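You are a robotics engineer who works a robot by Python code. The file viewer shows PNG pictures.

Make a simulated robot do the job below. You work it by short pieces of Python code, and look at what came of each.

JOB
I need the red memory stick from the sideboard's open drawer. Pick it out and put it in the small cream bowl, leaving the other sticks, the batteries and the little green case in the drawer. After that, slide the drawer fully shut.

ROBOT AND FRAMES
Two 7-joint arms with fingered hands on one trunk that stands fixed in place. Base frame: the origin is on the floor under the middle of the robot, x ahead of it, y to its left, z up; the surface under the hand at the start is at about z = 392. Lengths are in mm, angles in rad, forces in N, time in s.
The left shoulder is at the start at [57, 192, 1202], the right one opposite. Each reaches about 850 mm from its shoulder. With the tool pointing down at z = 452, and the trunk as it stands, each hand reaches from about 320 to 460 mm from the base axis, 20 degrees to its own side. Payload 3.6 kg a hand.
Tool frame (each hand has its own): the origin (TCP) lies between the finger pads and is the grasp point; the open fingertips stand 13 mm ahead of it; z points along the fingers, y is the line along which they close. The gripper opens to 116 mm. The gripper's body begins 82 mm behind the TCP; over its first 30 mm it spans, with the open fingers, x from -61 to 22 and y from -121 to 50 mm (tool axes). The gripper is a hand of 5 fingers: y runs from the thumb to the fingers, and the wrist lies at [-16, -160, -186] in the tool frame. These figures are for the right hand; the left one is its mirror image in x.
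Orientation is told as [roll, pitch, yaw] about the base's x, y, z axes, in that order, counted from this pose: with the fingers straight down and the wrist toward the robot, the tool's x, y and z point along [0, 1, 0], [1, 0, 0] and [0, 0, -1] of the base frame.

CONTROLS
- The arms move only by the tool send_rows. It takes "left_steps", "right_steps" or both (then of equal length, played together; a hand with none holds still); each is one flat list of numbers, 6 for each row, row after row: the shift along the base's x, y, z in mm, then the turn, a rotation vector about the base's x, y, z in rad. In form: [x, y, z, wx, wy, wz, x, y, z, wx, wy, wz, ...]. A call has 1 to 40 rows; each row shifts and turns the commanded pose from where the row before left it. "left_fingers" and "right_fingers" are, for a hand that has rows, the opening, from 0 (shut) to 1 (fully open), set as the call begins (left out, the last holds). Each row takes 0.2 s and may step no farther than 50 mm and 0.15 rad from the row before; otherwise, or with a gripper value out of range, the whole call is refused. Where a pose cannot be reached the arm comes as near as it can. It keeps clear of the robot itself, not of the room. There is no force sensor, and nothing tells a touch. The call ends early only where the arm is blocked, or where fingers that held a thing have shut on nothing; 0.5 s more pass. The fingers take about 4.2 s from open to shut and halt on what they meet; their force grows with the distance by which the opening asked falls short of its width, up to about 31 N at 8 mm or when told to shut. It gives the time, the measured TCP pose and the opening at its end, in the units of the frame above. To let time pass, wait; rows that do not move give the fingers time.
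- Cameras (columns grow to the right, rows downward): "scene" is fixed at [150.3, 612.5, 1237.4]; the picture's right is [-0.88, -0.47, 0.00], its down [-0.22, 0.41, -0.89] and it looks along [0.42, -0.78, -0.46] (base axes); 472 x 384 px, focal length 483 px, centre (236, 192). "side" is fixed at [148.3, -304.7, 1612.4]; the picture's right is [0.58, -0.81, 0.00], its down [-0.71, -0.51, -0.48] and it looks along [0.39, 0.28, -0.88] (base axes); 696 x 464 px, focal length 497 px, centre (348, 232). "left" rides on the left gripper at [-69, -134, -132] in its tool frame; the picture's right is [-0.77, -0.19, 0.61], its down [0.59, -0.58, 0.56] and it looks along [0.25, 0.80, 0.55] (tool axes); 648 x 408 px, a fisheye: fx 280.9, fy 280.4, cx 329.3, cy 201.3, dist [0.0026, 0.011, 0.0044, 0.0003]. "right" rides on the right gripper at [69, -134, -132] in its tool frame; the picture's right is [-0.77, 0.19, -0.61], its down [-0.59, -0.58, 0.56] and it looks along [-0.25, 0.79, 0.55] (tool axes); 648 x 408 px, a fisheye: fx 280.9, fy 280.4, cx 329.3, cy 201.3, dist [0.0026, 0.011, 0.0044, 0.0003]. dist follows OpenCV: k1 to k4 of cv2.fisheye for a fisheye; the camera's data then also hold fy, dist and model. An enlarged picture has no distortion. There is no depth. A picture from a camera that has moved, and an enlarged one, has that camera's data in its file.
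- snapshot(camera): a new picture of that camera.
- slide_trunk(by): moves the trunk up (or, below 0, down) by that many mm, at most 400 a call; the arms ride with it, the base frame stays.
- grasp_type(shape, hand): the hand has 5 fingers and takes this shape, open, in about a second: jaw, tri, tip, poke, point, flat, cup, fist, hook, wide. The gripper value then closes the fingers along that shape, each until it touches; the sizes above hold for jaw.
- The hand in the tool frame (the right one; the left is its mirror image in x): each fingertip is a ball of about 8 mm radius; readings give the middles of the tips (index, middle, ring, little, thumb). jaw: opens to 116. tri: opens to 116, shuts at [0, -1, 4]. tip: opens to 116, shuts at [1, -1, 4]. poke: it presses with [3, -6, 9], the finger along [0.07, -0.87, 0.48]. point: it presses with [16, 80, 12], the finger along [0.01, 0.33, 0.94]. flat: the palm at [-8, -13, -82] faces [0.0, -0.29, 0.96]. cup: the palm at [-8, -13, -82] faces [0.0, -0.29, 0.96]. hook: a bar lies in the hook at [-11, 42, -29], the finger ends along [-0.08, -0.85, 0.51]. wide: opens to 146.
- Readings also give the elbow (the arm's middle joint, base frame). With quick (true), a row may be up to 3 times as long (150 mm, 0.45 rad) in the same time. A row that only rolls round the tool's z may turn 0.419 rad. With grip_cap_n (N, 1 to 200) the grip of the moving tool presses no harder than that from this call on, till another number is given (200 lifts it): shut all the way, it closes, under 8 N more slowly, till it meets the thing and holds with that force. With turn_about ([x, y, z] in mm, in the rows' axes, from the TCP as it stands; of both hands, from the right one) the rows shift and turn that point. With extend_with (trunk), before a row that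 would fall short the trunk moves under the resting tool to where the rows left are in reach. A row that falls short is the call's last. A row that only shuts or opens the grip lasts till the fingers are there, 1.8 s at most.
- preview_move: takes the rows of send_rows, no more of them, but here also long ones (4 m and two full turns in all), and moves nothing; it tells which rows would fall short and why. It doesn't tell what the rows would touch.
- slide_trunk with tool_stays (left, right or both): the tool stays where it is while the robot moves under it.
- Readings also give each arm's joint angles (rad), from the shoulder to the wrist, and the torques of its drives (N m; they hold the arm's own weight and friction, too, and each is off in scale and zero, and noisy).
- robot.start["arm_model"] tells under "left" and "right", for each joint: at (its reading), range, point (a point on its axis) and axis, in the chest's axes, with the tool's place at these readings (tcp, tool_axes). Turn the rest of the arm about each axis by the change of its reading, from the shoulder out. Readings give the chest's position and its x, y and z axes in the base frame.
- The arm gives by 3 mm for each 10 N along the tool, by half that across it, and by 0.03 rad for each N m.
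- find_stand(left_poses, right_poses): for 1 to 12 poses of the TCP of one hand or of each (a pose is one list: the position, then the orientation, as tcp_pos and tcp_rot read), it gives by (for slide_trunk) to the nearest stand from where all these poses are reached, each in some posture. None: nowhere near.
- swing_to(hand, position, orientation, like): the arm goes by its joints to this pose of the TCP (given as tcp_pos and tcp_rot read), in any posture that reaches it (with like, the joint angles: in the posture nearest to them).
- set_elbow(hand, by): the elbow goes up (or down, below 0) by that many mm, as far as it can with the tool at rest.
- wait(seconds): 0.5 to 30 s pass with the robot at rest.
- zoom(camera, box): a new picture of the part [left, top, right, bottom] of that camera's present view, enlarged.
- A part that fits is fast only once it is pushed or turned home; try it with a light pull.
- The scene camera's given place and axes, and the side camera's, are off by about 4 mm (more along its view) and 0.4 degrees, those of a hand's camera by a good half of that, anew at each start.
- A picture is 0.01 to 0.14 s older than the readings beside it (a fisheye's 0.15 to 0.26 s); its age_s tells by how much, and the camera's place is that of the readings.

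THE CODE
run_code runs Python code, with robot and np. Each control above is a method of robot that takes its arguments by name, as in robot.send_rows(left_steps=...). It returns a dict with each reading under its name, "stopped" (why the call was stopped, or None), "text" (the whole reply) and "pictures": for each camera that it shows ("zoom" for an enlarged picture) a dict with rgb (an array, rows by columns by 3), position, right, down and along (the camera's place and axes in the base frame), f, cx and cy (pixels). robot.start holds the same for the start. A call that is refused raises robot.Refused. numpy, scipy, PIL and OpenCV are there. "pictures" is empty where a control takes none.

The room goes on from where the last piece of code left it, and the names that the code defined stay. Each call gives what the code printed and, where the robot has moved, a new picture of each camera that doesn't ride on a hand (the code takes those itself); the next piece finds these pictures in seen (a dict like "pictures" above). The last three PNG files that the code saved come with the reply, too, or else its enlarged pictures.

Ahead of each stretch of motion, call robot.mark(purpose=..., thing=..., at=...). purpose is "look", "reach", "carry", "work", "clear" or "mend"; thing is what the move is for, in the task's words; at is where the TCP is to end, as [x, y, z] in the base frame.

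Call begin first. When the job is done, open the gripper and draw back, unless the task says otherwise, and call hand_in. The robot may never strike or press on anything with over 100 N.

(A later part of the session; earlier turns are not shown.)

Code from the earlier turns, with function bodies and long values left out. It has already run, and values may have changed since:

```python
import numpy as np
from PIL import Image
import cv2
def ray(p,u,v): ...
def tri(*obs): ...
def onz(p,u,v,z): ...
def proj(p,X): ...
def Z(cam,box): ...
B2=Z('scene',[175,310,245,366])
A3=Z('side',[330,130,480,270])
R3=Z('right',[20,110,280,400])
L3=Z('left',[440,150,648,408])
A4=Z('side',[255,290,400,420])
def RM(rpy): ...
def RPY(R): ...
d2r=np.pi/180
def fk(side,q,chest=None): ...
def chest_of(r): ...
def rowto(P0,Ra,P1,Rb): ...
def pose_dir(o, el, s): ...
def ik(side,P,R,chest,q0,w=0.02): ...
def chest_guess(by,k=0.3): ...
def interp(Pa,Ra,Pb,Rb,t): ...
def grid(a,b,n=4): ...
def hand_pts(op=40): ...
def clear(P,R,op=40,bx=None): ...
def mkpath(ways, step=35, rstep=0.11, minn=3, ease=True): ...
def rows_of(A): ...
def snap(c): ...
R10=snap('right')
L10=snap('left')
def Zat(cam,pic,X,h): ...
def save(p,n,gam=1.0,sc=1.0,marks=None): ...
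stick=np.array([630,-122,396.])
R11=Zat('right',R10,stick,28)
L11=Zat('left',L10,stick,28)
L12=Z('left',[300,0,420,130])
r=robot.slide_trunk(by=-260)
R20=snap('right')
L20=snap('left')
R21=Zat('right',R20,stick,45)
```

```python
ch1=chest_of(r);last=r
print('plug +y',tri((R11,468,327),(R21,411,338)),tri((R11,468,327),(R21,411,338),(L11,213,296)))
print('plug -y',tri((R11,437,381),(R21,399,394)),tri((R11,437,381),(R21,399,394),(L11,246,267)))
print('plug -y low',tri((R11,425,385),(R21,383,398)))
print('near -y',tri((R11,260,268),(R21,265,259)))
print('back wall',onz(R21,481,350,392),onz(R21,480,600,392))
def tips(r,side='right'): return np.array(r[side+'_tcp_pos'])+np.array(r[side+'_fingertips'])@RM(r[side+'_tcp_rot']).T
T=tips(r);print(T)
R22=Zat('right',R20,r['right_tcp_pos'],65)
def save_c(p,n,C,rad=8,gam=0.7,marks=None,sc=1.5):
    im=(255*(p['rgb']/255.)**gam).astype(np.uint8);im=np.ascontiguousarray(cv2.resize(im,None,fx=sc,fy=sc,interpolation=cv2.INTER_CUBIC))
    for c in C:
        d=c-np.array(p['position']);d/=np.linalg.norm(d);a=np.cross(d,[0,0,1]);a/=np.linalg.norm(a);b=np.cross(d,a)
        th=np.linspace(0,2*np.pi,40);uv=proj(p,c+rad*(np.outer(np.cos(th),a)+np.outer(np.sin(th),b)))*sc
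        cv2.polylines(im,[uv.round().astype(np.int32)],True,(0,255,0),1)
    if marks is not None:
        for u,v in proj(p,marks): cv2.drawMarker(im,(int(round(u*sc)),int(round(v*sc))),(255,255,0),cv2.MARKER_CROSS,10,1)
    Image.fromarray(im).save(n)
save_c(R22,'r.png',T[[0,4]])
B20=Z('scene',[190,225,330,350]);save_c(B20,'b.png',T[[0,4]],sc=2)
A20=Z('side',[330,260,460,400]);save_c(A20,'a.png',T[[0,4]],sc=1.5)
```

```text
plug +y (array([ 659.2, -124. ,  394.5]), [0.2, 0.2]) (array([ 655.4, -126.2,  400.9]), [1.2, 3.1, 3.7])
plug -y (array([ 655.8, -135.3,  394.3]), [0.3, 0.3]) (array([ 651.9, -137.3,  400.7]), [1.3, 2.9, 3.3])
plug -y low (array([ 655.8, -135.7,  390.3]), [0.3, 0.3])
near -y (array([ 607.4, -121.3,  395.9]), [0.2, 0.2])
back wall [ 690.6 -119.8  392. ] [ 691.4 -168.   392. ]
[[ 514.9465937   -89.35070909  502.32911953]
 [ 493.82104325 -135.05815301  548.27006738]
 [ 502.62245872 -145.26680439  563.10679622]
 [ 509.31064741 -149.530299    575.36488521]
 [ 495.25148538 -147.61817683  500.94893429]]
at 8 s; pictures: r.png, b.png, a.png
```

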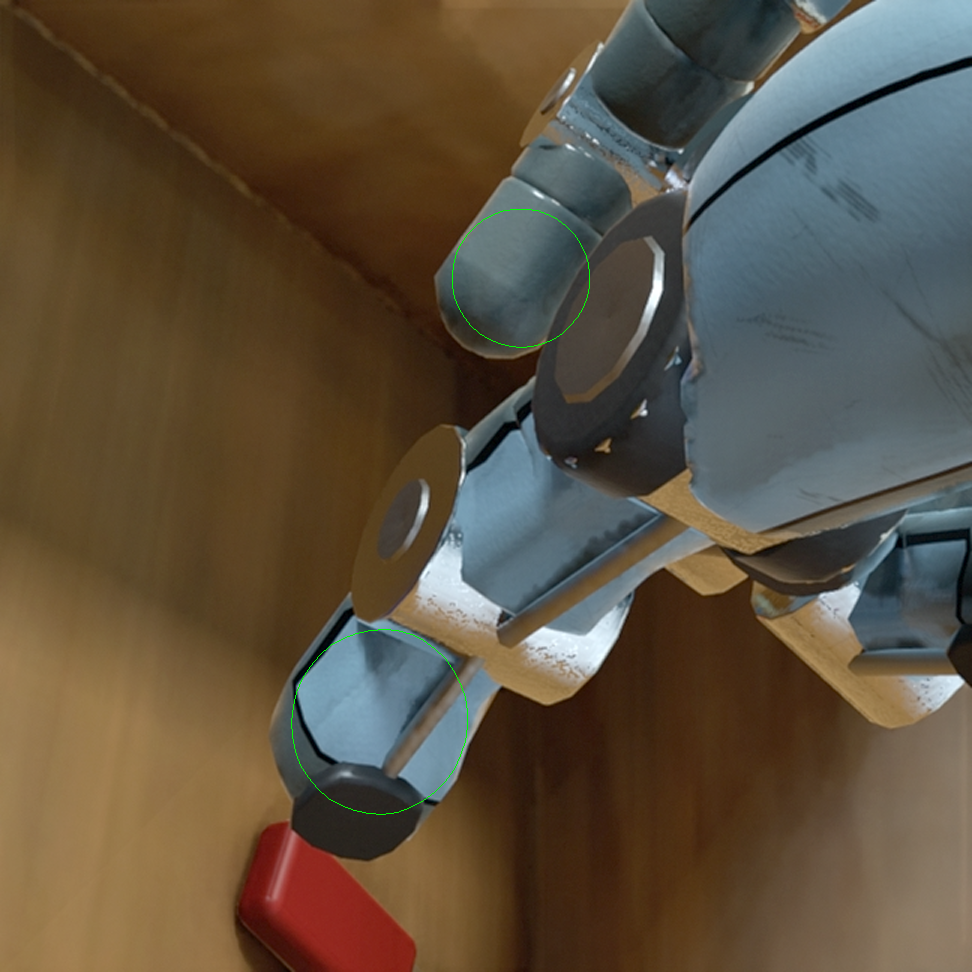

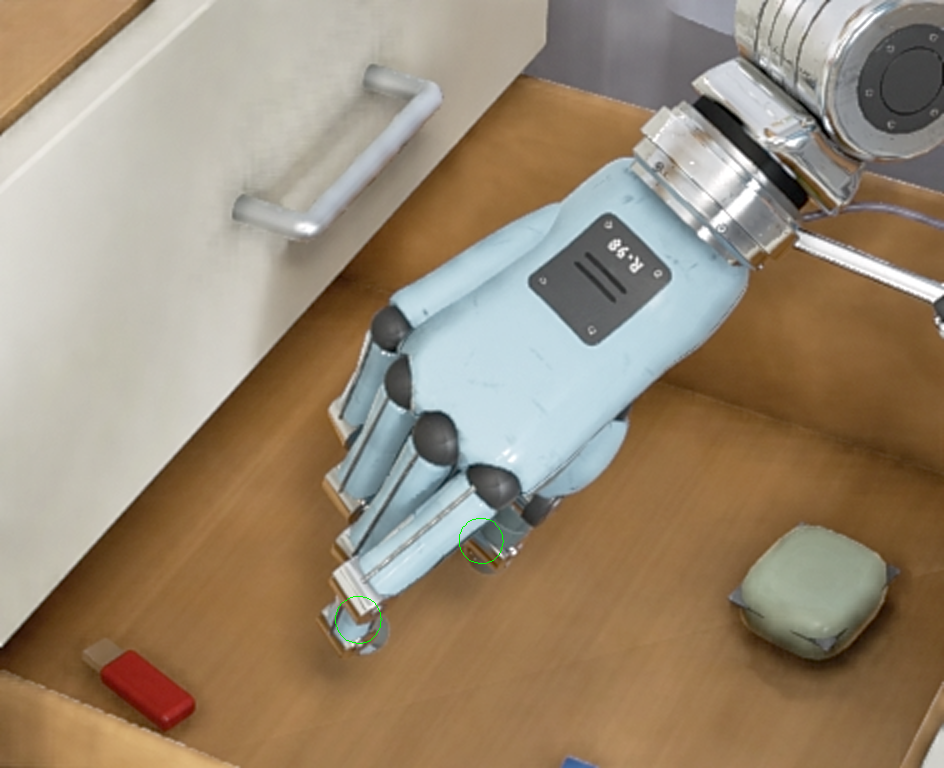

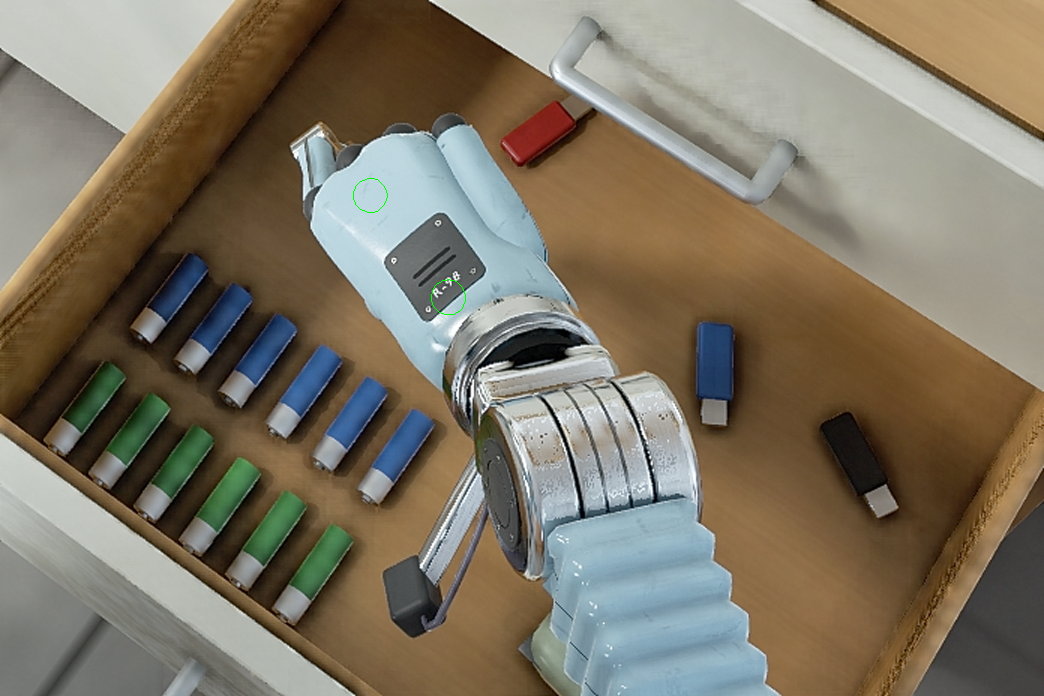

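```python
cmdR=np.array([505,-118,505,-20*d2r,0,72*d2r])
def check(PP,chest,q,op=40,bx=None):
    q=np.array(q)
    for a in PP:
        q,e,er=ik('right',a[:3],RM(a[3:]),chest,q);c=clear(a[:3],RM(a[3:]),op,bx)
        print(a[:3].round(),(a[3:]/d2r).round(),q.round(2),round(e,1),fk('right',q,chest)[2][3].round(),sorted([(v,k) for k,v in c.items()])[:3])
PI=mkpath([(cmdR[:3],cmdR[3:]),([526,-115,455],[-24*d2r,0,72*d2r]),([557,-112,428],[-34*d2r,0,72*d2r]),([592,-112,416],[-43*d2r,0,72.5*d2r])],step=20)
check(PI,ch1,last['right_joint angles'])
print(robot.preview_move(right_steps=rows_of(PI))['text'])
```

```text
[ 505. -118.  505.] [-20.   0.  72.] [ 0.53  1.13 -0.75  2.    1.01 -0.41 -0.61] 0.0 [ 221. -453.  782.] [((36, 28), 'uphandle'), ((36, 32), 'upper'), ((42, 4), 'lwall')]
[ 506. -118.  498.] [-20.   0.  72.] [ 0.54  1.12 -0.76  1.98  1.02 -0.4  -0.63] 0.0 [ 222. -451.  779.] [((34, 32), 'upper'), ((35, 28), 'uphandle'), ((41, 4), 'lwall')]
[ 510. -117.  486.] [-21.   0.  72.] [ 0.54  1.09 -0.79  1.94  1.01 -0.37 -0.66] 0.0 [ 224. -446.  772.] [((32, 31), 'upper'), ((33, 7), 'front'), ((36, 28), 'uphandle')]
[ 518. -116.  468.] [-22.   0.  72.] [ 0.55  1.05 -0.81  1.87  1.   -0.33 -0.7 ] 0.0 [ 227. -438.  762.] [((21, 7), 'front'), ((26, 31), 'upper'), ((38, 13), 'lwall')]
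[ 527. -115.  453.] [-24.   0.  72.] [ 0.56  1.01 -0.83  1.81  0.97 -0.3  -0.73] 0.0 [ 229. -430.  751.] [((18, 7), 'front'), ((23, 31), 'upper'), ((37, 13), 'lwall')]
[ 540. -113.  439.] [-29.   0.  72.] [ 0.55  0.95 -0.82  1.74  0.89 -0.26 -0.77] 0.0 [ 226. -418.  735.] [((24, 7), 'front'), ((24, 31), 'upper'), ((34, 13), 'lwall')]
[ 556. -112.  428.] [-34.   0.  72.] [ 0.53  0.88 -0.8   1.67  0.81 -0.21 -0.81] 0.0 [ 222. -404.  719.] [((28, 31), 'upper'), ((32, 7), 'front'), ((32, 13), 'lwall')]
[ 573. -112.  421.] [-38.   0.  72.] [ 0.54  0.83 -0.79  1.6   0.75 -0.15 -0.85] 0.0 [ 224. -393.  709.] [((24, 27), 'upper'), ((27, 2), 'floor'), ((31, 13), 'lwall')]
[ 586. -112.  417.] [-41.   0.  72.] [ 0.55  0.8  -0.8   1.55  0.73 -0.11 -0.88] 0.0 [ 228. -385.  704.] [((22, 2), 'floor'), ((22, 27), 'upper'), ((30, 13), 'lwall')]
[ 592. -112.  416.] [-43.   0.  72.] [ 0.56  0.79 -0.8   1.52  0.71 -0.09 -0.89] 0.0 [ 230. -382.  702.] [((21, 2), 'floor'), ((21, 27), 'upper'), ((30, 13), 'lwall')]
every row is in reach
right fingertips at the last pose, as now bent (base frame): [[603.0, -84.0, 414.0], [566.0, -125.0, 454.0], [569.0, -133.0, 472.0], [570.0, -136.0, 486.0], [585.0, -143.0, 412.0]]
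at 8 s; pictures: scene, side
```

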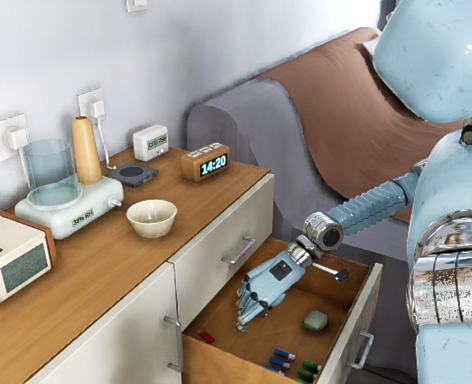

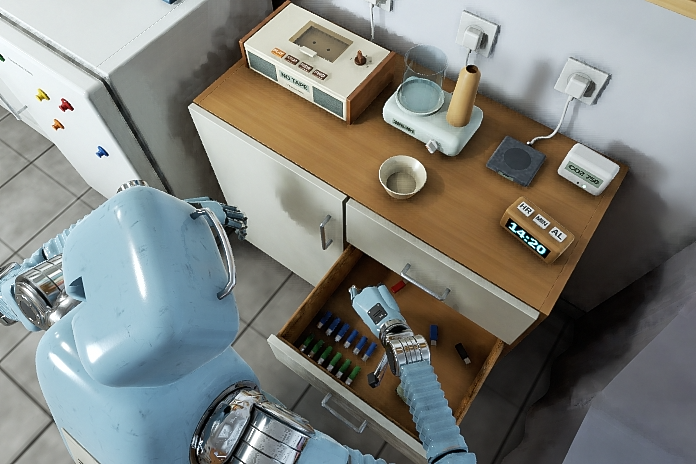

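```python
robot.mark(purpose='reach',thing='red memory stick',at=[624,-121,402])
r=robot.send_rows(right_steps=rows_of(PI),right_fingers=0.31);cmdR=PI[-1].copy();last=r
def show(r): print({k:v for k,v in r.items() if k.startswith('right') or k in('stopped','time_s','chest position')})
show(r);T=tips(r);print(T[[0,4]])
R30=snap('right');save(R30,'r.png',0.7,2)
R31=Zat('right',R30,[612,-120,403],55);save_c(R31,'r2.png',T[[0,4]],gam=0.6)
B30=Z('scene',[175,280,285,370]);save_c(B30,'b.png',T[[0,4]],sc=2)
```

```text
{'stopped': None, 'time_s': 10.2, 'right_tcp_pos': [593.8, -111.9, 417.0], 'right_tcp_rot': [-0.749, 0.002, 1.26], 'right_grip_width': 37.5, 'right_shape': 'tip', 'right_fingertips': [[-0.2, 25.9, 3.3], [-9.8, -19.9, -41.9], [-25.7, -26.9, -51.9], [-37.1, -28.9, -60.8], [1.2, -28.1, 3.6]], 'right_joint angles': [0.562, 0.787, -0.799, 1.522, 0.689, -0.093, -0.869], 'right_joint torques': [7.27, 7.5, 3.99, 3.34, 0.09, 1.3, 0.2], 'right_elbow': [230.0, -381.3, 701.3], "right joints allow a turn about the tool's z of": [1.745, -0.524], 'chest position': [108.9, -0.2, 941.3]}
[[ 603.99804326  -87.97721466  414.66756447]
 [ 586.70153566 -139.14113405  413.60258628]]
at 10 s; pictures: scene, side, r.png, r2.png, b.png
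```

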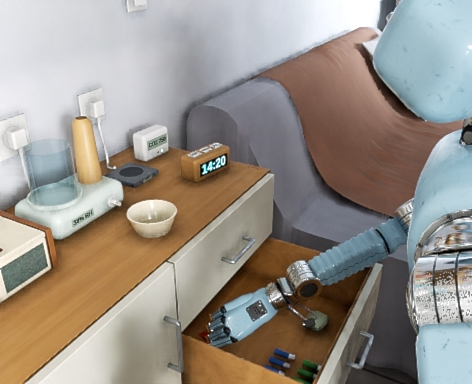

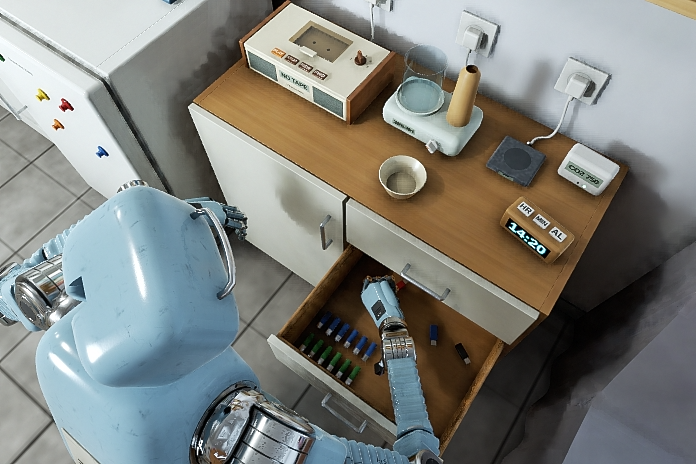

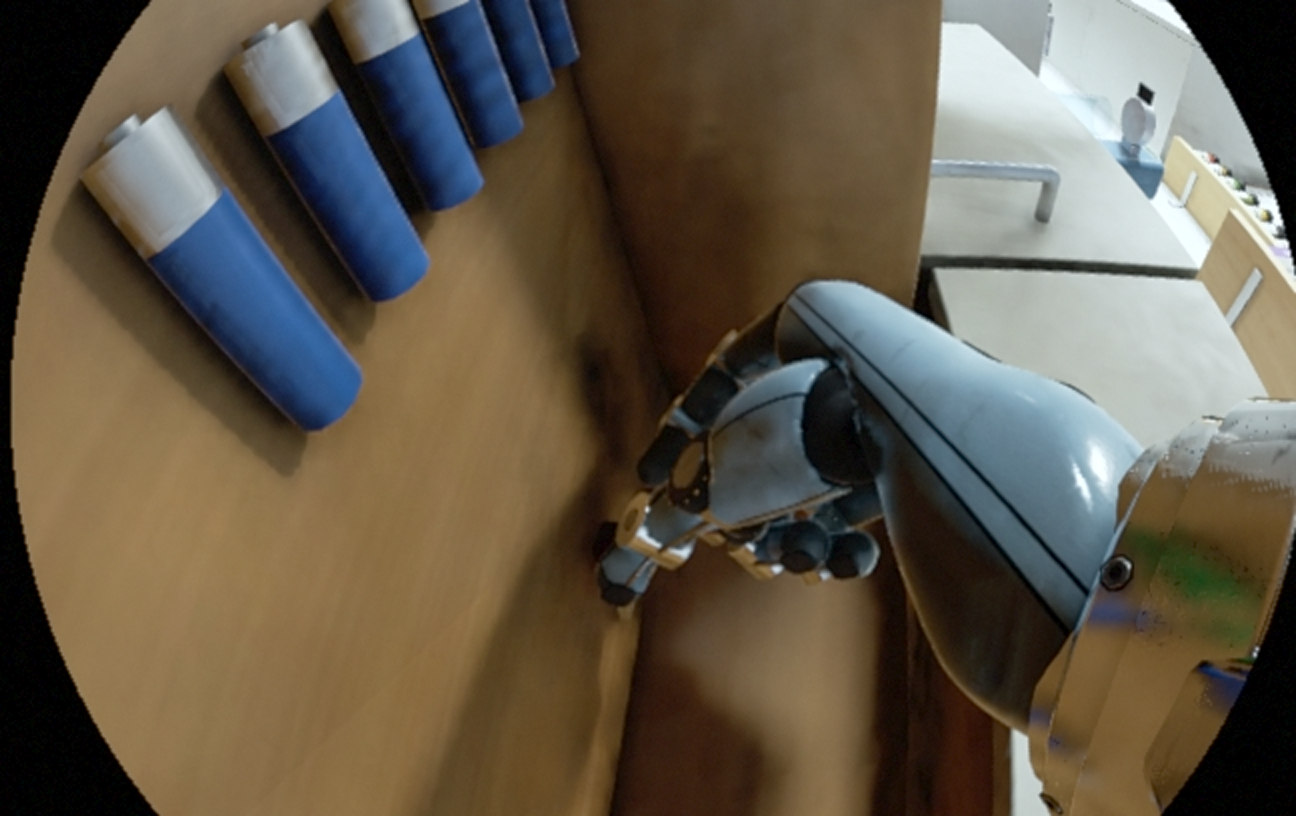

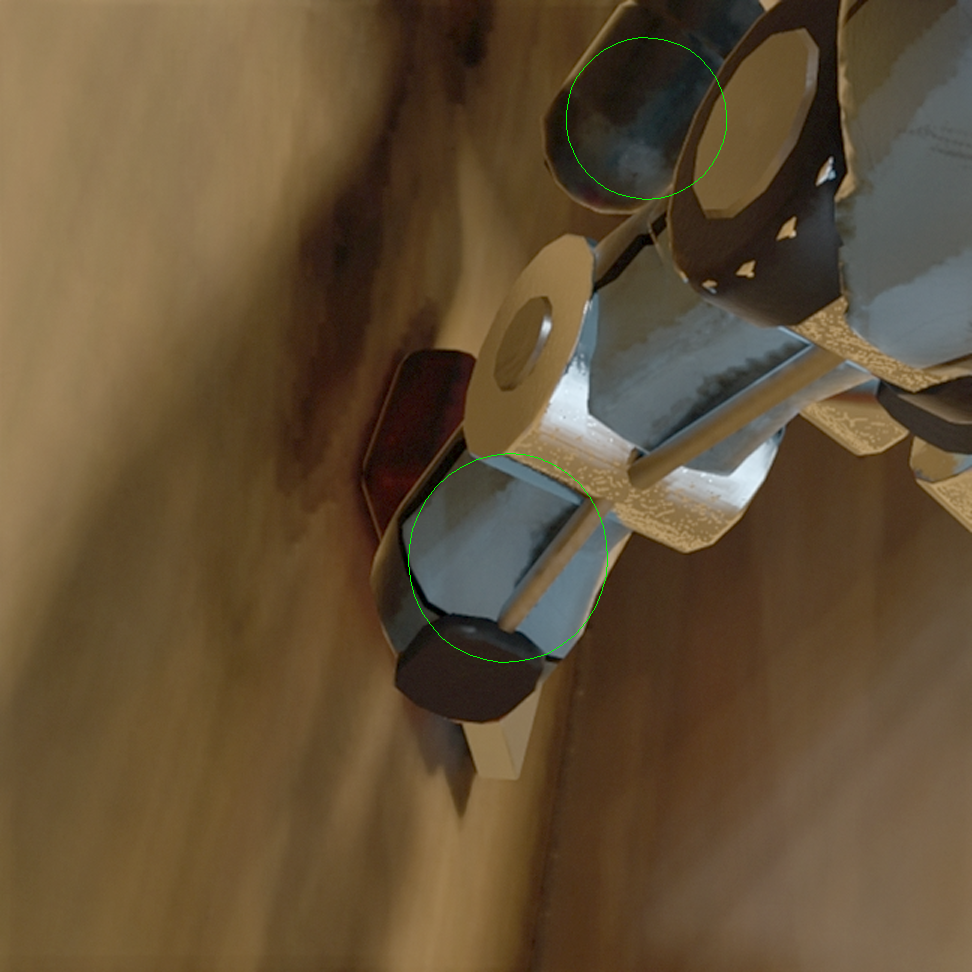

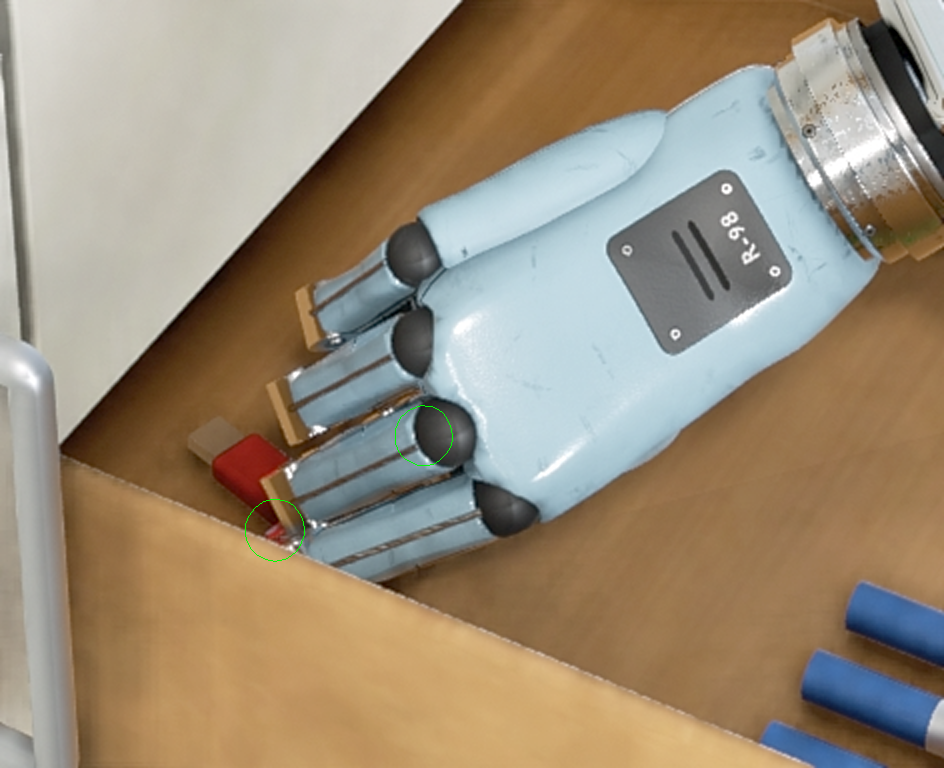

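```python
print('plug -y top',tri((R11,437,381),(R21,399,394),(R31,517/1.5,779/1.5)),tri((R21,399,394),(R31,517/1.5,779/1.5)))
print('plug -y low',tri((R11,425,385),(R21,383,398),(R31,478/1.5,777/1.5)),tri((R21,383,398),(R31,478/1.5,777/1.5)))
print('shadow tip',tri((R21,384,422),(R31,461/1.5,820/1.5)))
print('near -y low',tri((R11,236,272),(R21,234,270),(R31,362/1.5,478/1.5)))
# lowest points of fingertips in this camera's frame
def near_pt(p,u,v,X):
    o,d=ray(p,u,v);return (o+d*((X-o)@d)).round(1)
print('index low',near_pt(R31,542/1.5,130/1.5,T[0]),'thumb low',near_pt(R31,371/1.5,585/1.5,T[4]))
print(tri((R11,437,381),(R21,399,394),(R31,517/1.5,779/1.5),(L11,246,267),(B2,170,129)))
```

```text
plug -y top (array([ 653.8, -136.9,  397.1]), [1.5, 1.2, 2.2]) (array([ 649.9, -138.6,  398.8]), [1.4, 1.4])
plug -y low (array([ 654. , -137.2,  392.8]), [1.3, 1.1, 2.0]) (array([ 650.5, -138.7,  394.4]), [1.3, 1.3])
shadow tip (array([ 654.2, -142.3,  392.2]), [1.3, 1.3])
near -y low (array([ 605.1, -123.8,  391.7]), [1.5, 1.2, 2.3])
index low [602.2 -90.6 404.7] thumb low [ 584.2 -143.   403.5]
(array([ 653.6, -137.3,  397.6]), [1.8, 1.6, 1.8, 4.7, 3.4])
at 10 s; pictures: none, as the robot has not moved
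```

```python
def cur(r): return np.r_[r['right_tcp_pos'],r['right_tcp_rot']]
c=cur(last)
PG=mkpath([(c[:3],c[3:]),([613,-117,410],[-44.5*d2r,0.012,72.5*d2r]),([624,-120,404.3],[-45*d2r,0.015,72.5*d2r])],step=12)
check(PG,ch1,last['right_joint angles'])
r=robot.send_rows(right_steps=rows_of(PG));last=r
show(r);T=tips(r);print(T[[0,4]])
R40=snap('right')
R41=Zat('right',R40,[624,-122,400],50);save_c(R41,'r2.png',T[[0,4]],gam=0.5)
B40=Z('scene',[175,280,285,370]);save_c(B40,'b.png',T[[0,4]],sc=2)
A40=Z('side',[355,250,445,320]);save_c(A40,'a.png',T[[0,4]],sc=1.2)
```

```text
[ 594. -112.  417.] [-43.   0.  72.] [ 0.56  0.78 -0.79  1.52  0.69 -0.1  -0.87] 0.0 [ 230. -381.  701.] [((19, 27), 'upper'), ((22, 2), 'floor'), ((30, 13), 'lwall')]
[ 597. -113.  416.] [-43.   0.  72.] [ 0.57  0.78 -0.81  1.51  0.69 -0.09 -0.87] 0.0 [ 234. -380.  702.] [((19, 27), 'upper'), ((20, 2), 'floor'), ((31, 13), 'lwall')]
[ 604. -115.  414.] [-44.   0.  72.] [ 0.6   0.78 -0.83  1.48  0.7  -0.07 -0.87] 0.0 [ 241. -379.  704.] [((18, 2), 'floor'), ((19, 27), 'upper'), ((32, 13), 'lwall')]
[ 614. -117.  409.] [-45.   1.  72.] [ 0.64  0.78 -0.87  1.42  0.71 -0.03 -0.86] 0.0 [ 251. -376.  706.] [((13, 2), 'floor'), ((18, 28), 'upper'), ((35, 13), 'lwall')]
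[ 621. -119.  406.] [-45.   1.  72.] [ 0.67  0.78 -0.9   1.39  0.72 -0.   -0.86] 0.0 [ 259. -373.  708.] [((10, 2), 'floor'), ((19, 28), 'upper'), ((36, 13), 'lwall')]
[ 624. -120.  404.] [-45.   1.  72.] [ 0.68  0.78 -0.92  1.37  0.72  0.01 -0.85] 0.0 [ 263. -372.  709.] [((8, 2), 'floor'), ((20, 28), 'upper'), ((37, 13), 'lwall')]
{'stopped': None, 'time_s': 11.5, 'right_tcp_pos': [622.3, -120.2, 404.7], 'right_tcp_rot': [-0.787, 0.011, 1.269], 'right_grip_width': 37.2, 'right_shape': 'tip', 'right_fingertips': [[-0.5, 24.7, 3.9], [-9.8, -19.9, -41.9], [-25.7, -26.9, -51.9], [-37.1, -28.9, -60.8], [1.2, -28.1, 3.6]], 'right_joint angles': [0.684, 0.787, -0.929, 1.367, 0.721, 0.023, -0.846], 'right_joint torques': [7.7, 9.01, 3.51, 2.05, 0.12, 0.91, 0.18], 'right_elbow': [264.3, -373.7, 709.3], "right joints allow a turn about the tool's z of": [1.92, -0.873], 'chest position': [108.8, -0.1, 941.4]}
[[ 632.60776294  -97.56888761  402.0292744 ]
 [ 615.56263567 -147.57003175  401.61790915]]
at 11 s; pictures: scene, side, r2.png, b.png, a.png
```

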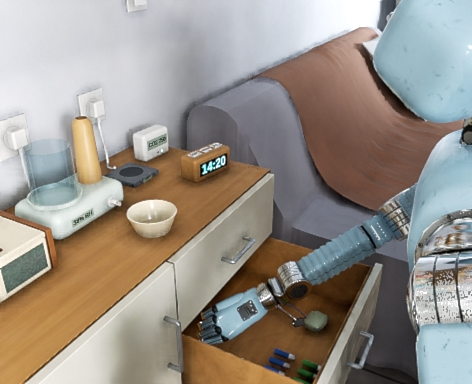

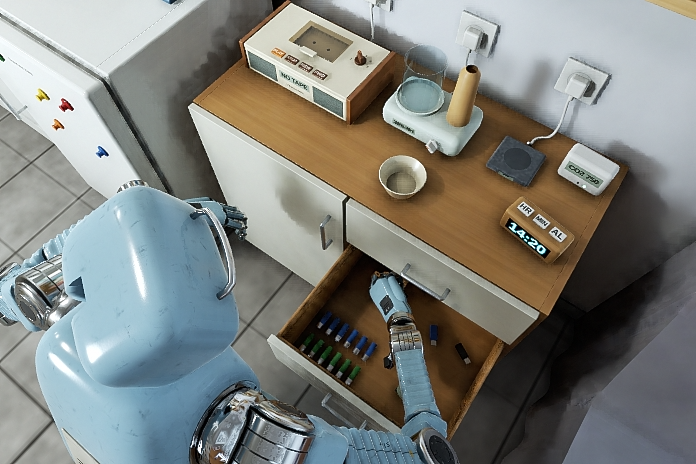

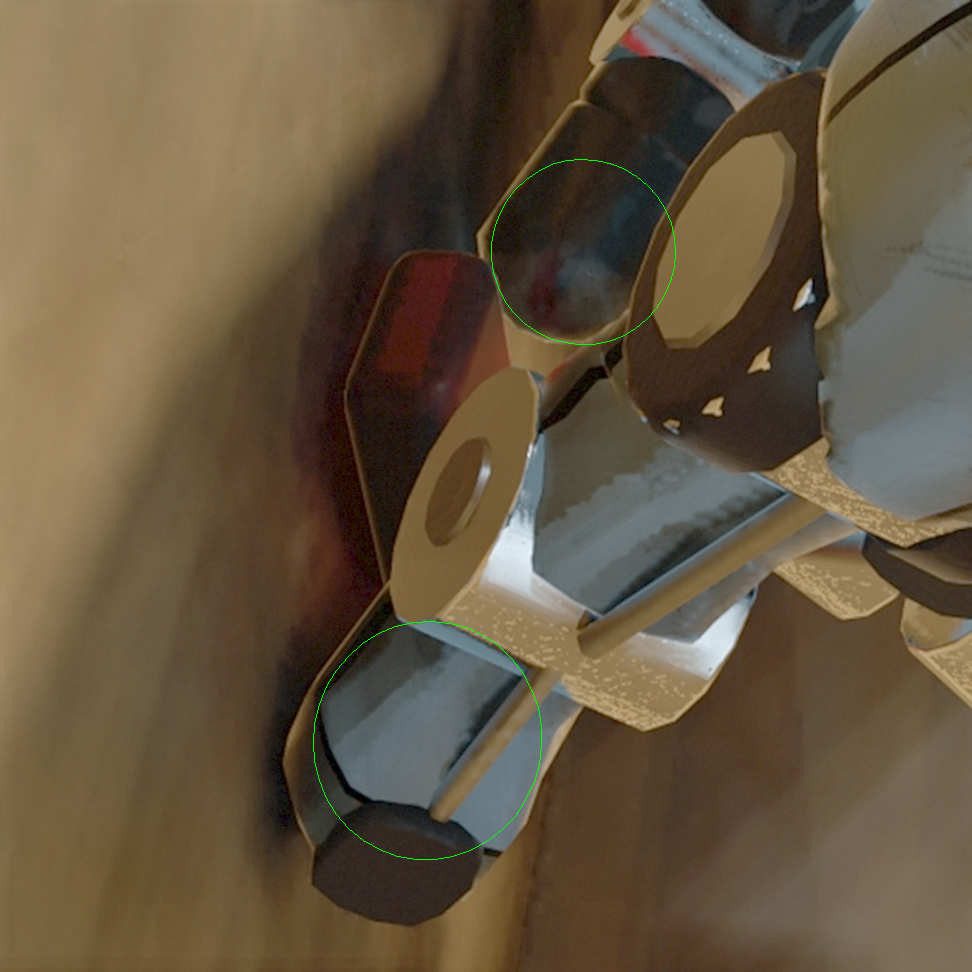

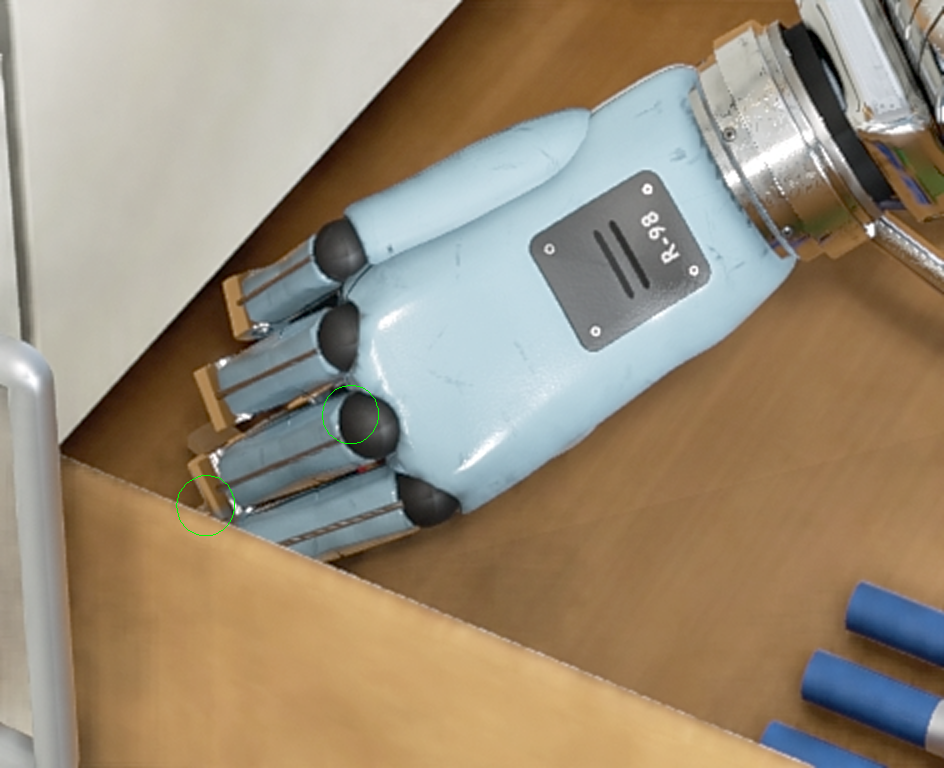

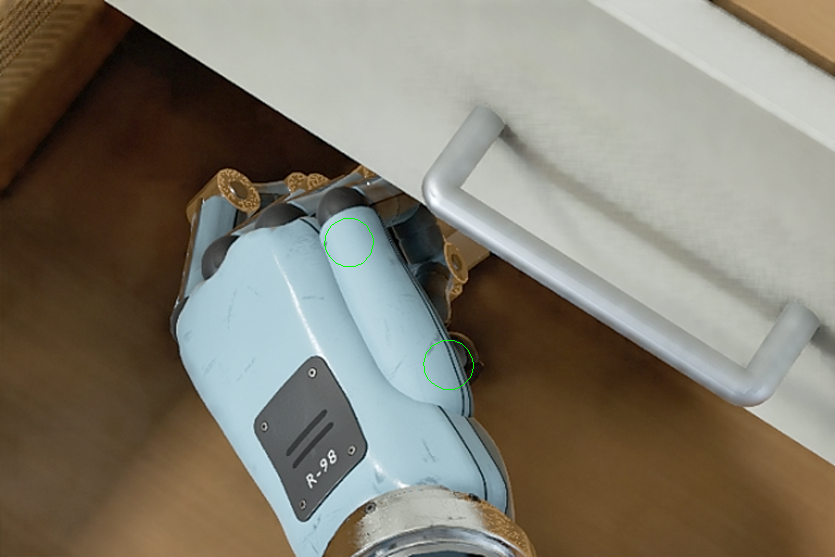

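```python
print('near -y low',near_pt(R41,345/1.5,398/1.5,np.array([605.1,-123.8,391.7])),near_pt(R31,362/1.5,478/1.5,np.array([605.1,-123.8,391.7])))
print('near +y low',near_pt(R41,392/1.5,265/1.5,np.array([609.3,-110,391.7])))
print('near +y top',near_pt(R41,478/1.5,256/1.5,np.array([610,-109,399])))
print('index low',near_pt(R41,476/1.5,238/1.5,T[0]),'thumb low',near_pt(R41,283/1.5,760/1.5,T[4]))
```

```text
near -y low [ 606.8 -126.1  393. ] [ 606.1 -125.8  392.3]
near +y low [ 611.  -112.4  392.8]
near +y top [ 611.3 -111.   399.4]
index low [630.2 -98.2 393. ] thumb low [ 613.4 -150.8  392.3]
at 11 s; pictures: none, as the robot has not moved
```

```python
r=robot.send_rows(right_steps=[0,0,0,0,0,0],right_fingers=0.0,grip_cap_n=14);last=r
show(r);T=tips(r);print(T[[0,4]])
R42=Zat('right',R40,[624,-122,400],50);save_c(R42,'r2.png',T[[0,4]],gam=0.5)
```

```text
{'stopped': None, 'time_s': 13.4, 'right_tcp_pos': [622.1, -120.3, 404.0], 'right_tcp_rot': [-0.789, 0.014, 1.269], 'right_grip_width': 10.8, 'right_shape': 'tip', 'right_fingertips': [[0.8, 13.2, 3.3], [-10.5, -22.2, -41.9], [-24.4, -27.1, -56.7], [-37.2, -28.7, -65.9], [2.3, -16.3, 4.3]], 'right_joint angles': [0.681, 0.785, -0.92, 1.372, 0.719, 0.012, -0.852], 'right_joint torques': [7.18, 7.28, 3.08, 1.9, 0.19, 0.82, 0.28], 'right_elbow': [260.2, -373.3, 709.8], "right joints allow a turn about the tool's z of": [1.92, -0.873], 'chest position': [108.6, -0.1, 941.4]}
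[[ 627.70892161 -108.26503198  400.92273772]
 [ 618.60247022 -136.34944335  399.56686866]]
at 13 s; pictures: scene, side, r2.png
```

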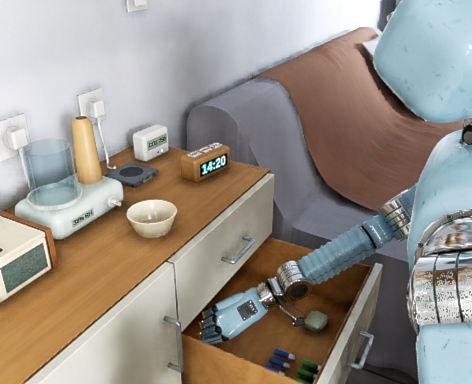

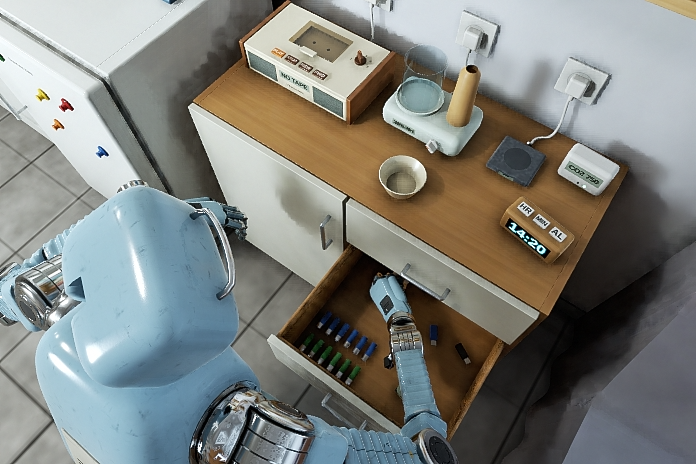

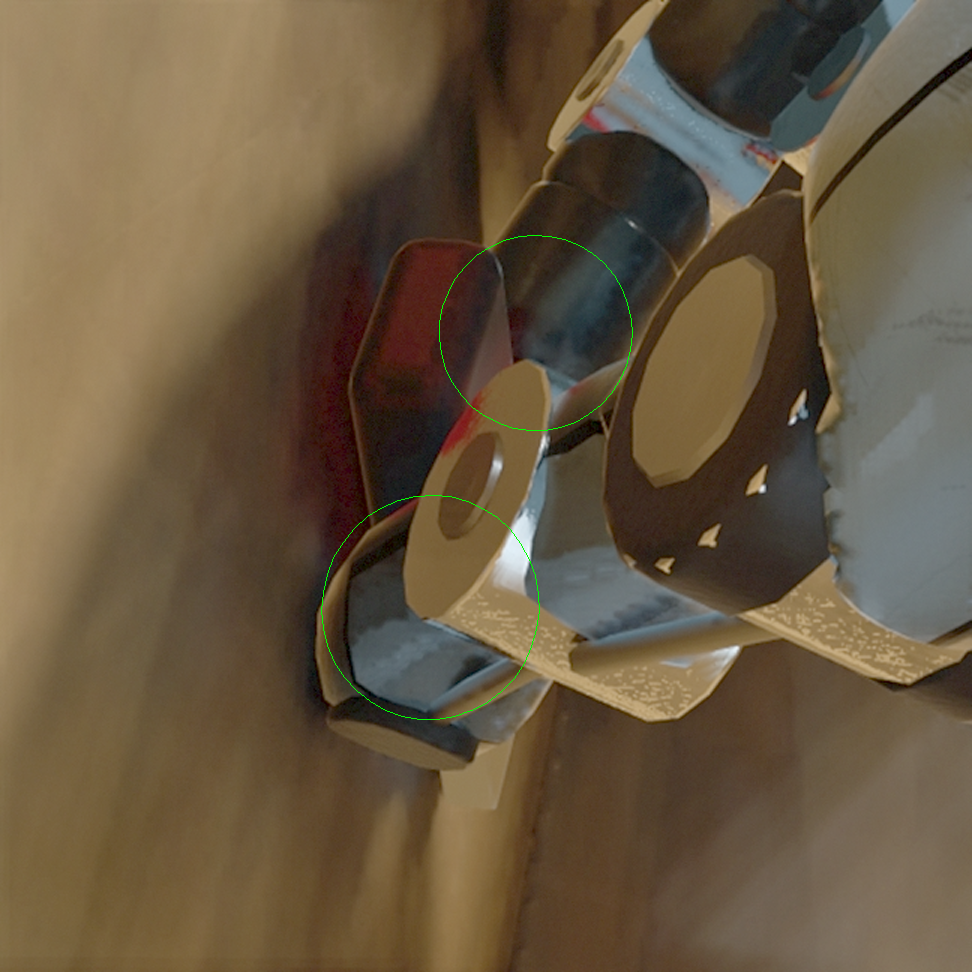

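```python
robot.mark(purpose='carry',thing='red memory stick',at=[697,-48,755])
c=cur(last)
PO=mkpath([(c[:3],c[3:]),([614,-118,413],[-45*d2r,0.01,72.5*d2r]),([590,-115,421],[-42*d2r,0,72*d2r]),([555,-114,433],[-33*d2r,0,72*d2r]),([527,-116,457],[-24*d2r,0,72*d2r])],step=17)
check(PO,ch1,last['right_joint angles'],op=14)
r=robot.send_rows(right_steps=rows_of(PO));last=r
show(r);T=tips(r);print(T[[0,4]])
R50=snap('right');save(R50,'r.png',0.7,2)
R51=Zat('right',R50,T[[0,4]].mean(0),50);save_c(R51,'r2.png',T[[0,4]],gam=0.6)
```

```text
[ 622. -120.  404.] [-45.   1.  73.] [ 0.68  0.78 -0.92  1.37  0.72  0.02 -0.85] 0.0 [ 262. -373.  709.] [((8, 2), 'floor'), ((21, 28), 'upper'), ((37, 7), 'case')]
[ 619. -119.  408.] [-45.   1.  73.] [ 0.66  0.78 -0.89  1.4   0.71 -0.01 -0.86] 0.0 [ 256. -375.  708.] [((12, 2), 'floor'), ((18, 28), 'upper'), ((37, 13), 'lwall')]
[ 611. -117.  415.] [-45.   0.  72.] [ 0.61  0.79 -0.84  1.46  0.69 -0.05 -0.87] 0.0 [ 245. -378.  705.] [((16, 28), 'upper'), ((19, 2), 'floor'), ((35, 13), 'lwall')]
[ 596. -115.  419.] [-43.   0.  72.] [ 0.57  0.8  -0.8   1.53  0.69 -0.09 -0.86] 0.0 [ 232. -383.  704.] [((16, 27), 'upper'), ((24, 2), 'floor'), ((33, 13), 'lwall')]
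[ 580. -115.  424.] [-40.   0.  72.] [ 0.54  0.82 -0.79  1.59  0.71 -0.14 -0.83] 0.0 [ 225. -392.  708.] [((19, 27), 'upper'), ((29, 2), 'floor'), ((33, 13), 'lwall')]
[ 565. -114.  429.] [-36.   0.  72.] [ 0.54  0.87 -0.8   1.65  0.76 -0.19 -0.8 ] 0.0 [ 224. -402.  718.] [((24, 27), 'upper'), ((33, 13), 'lwall'), ((35, 2), 'floor')]
[ 551. -114.  435.] [-32.   0.  72.] [ 0.54  0.92 -0.82  1.71  0.82 -0.23 -0.76] 0.0 [ 225. -412.  728.] [((23, 31), 'upper'), ((29, 7), 'front'), ((34, 13), 'lwall')]
[ 538. -115.  445.] [-28.   0.  72.] [ 0.55  0.97 -0.83  1.77  0.89 -0.26 -0.73] 0.0 [ 228. -422.  741.] [((21, 31), 'upper'), ((22, 7), 'front'), ((36, 13), 'lwall')]
[ 531. -116.  453.] [-25.   0.  72.] [ 0.57  1.01 -0.84  1.8   0.94 -0.28 -0.71] 0.0 [ 230. -429.  751.] [((19, 7), 'front'), ((21, 31), 'upper'), ((37, 13), 'lwall')]
[ 527. -116.  457.] [-24.   0.  72.] [ 0.57  1.03 -0.85  1.82  0.97 -0.29 -0.71] 0.0 [ 232. -433.  756.] [((19, 7), 'front'), ((21, 31), 'upper'), ((38, 13), 'lwall')]
{'stopped': None, 'time_s': 15.6, 'right_tcp_pos': [527.9, -116.2, 456.6], 'right_tcp_rot': [-0.42, -0.002, 1.259], 'right_grip_width': 11.4, 'right_shape': 'tip', 'right_fingertips': [[0.6, 13.2, 4.8], [-10.1, -27.1, -43.4], [-25.7, -24.9, -65.3], [-38.1, -27.9, -72.7], [2.3, -16.3, 4.3]], 'right_joint angles': [0.578, 1.026, -0.848, 1.815, 0.99, -0.29, -0.726], 'right_joint torques': [6.7, 10.13, 4.68, 2.8, 0.19, 1.17, 0.15], 'right_elbow': [230.1, -431.5, 757.4], "right joints allow a turn about the tool's z of": [1.047, -0.175], 'chest position': [109.1, -0.2, 941.0]}
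[[ 533.2936212  -104.06002599  451.99892605]
 [ 522.57264567 -131.59842239  451.70327826]]
at 16 s; pictures: scene, side, r.png, r2.png
```

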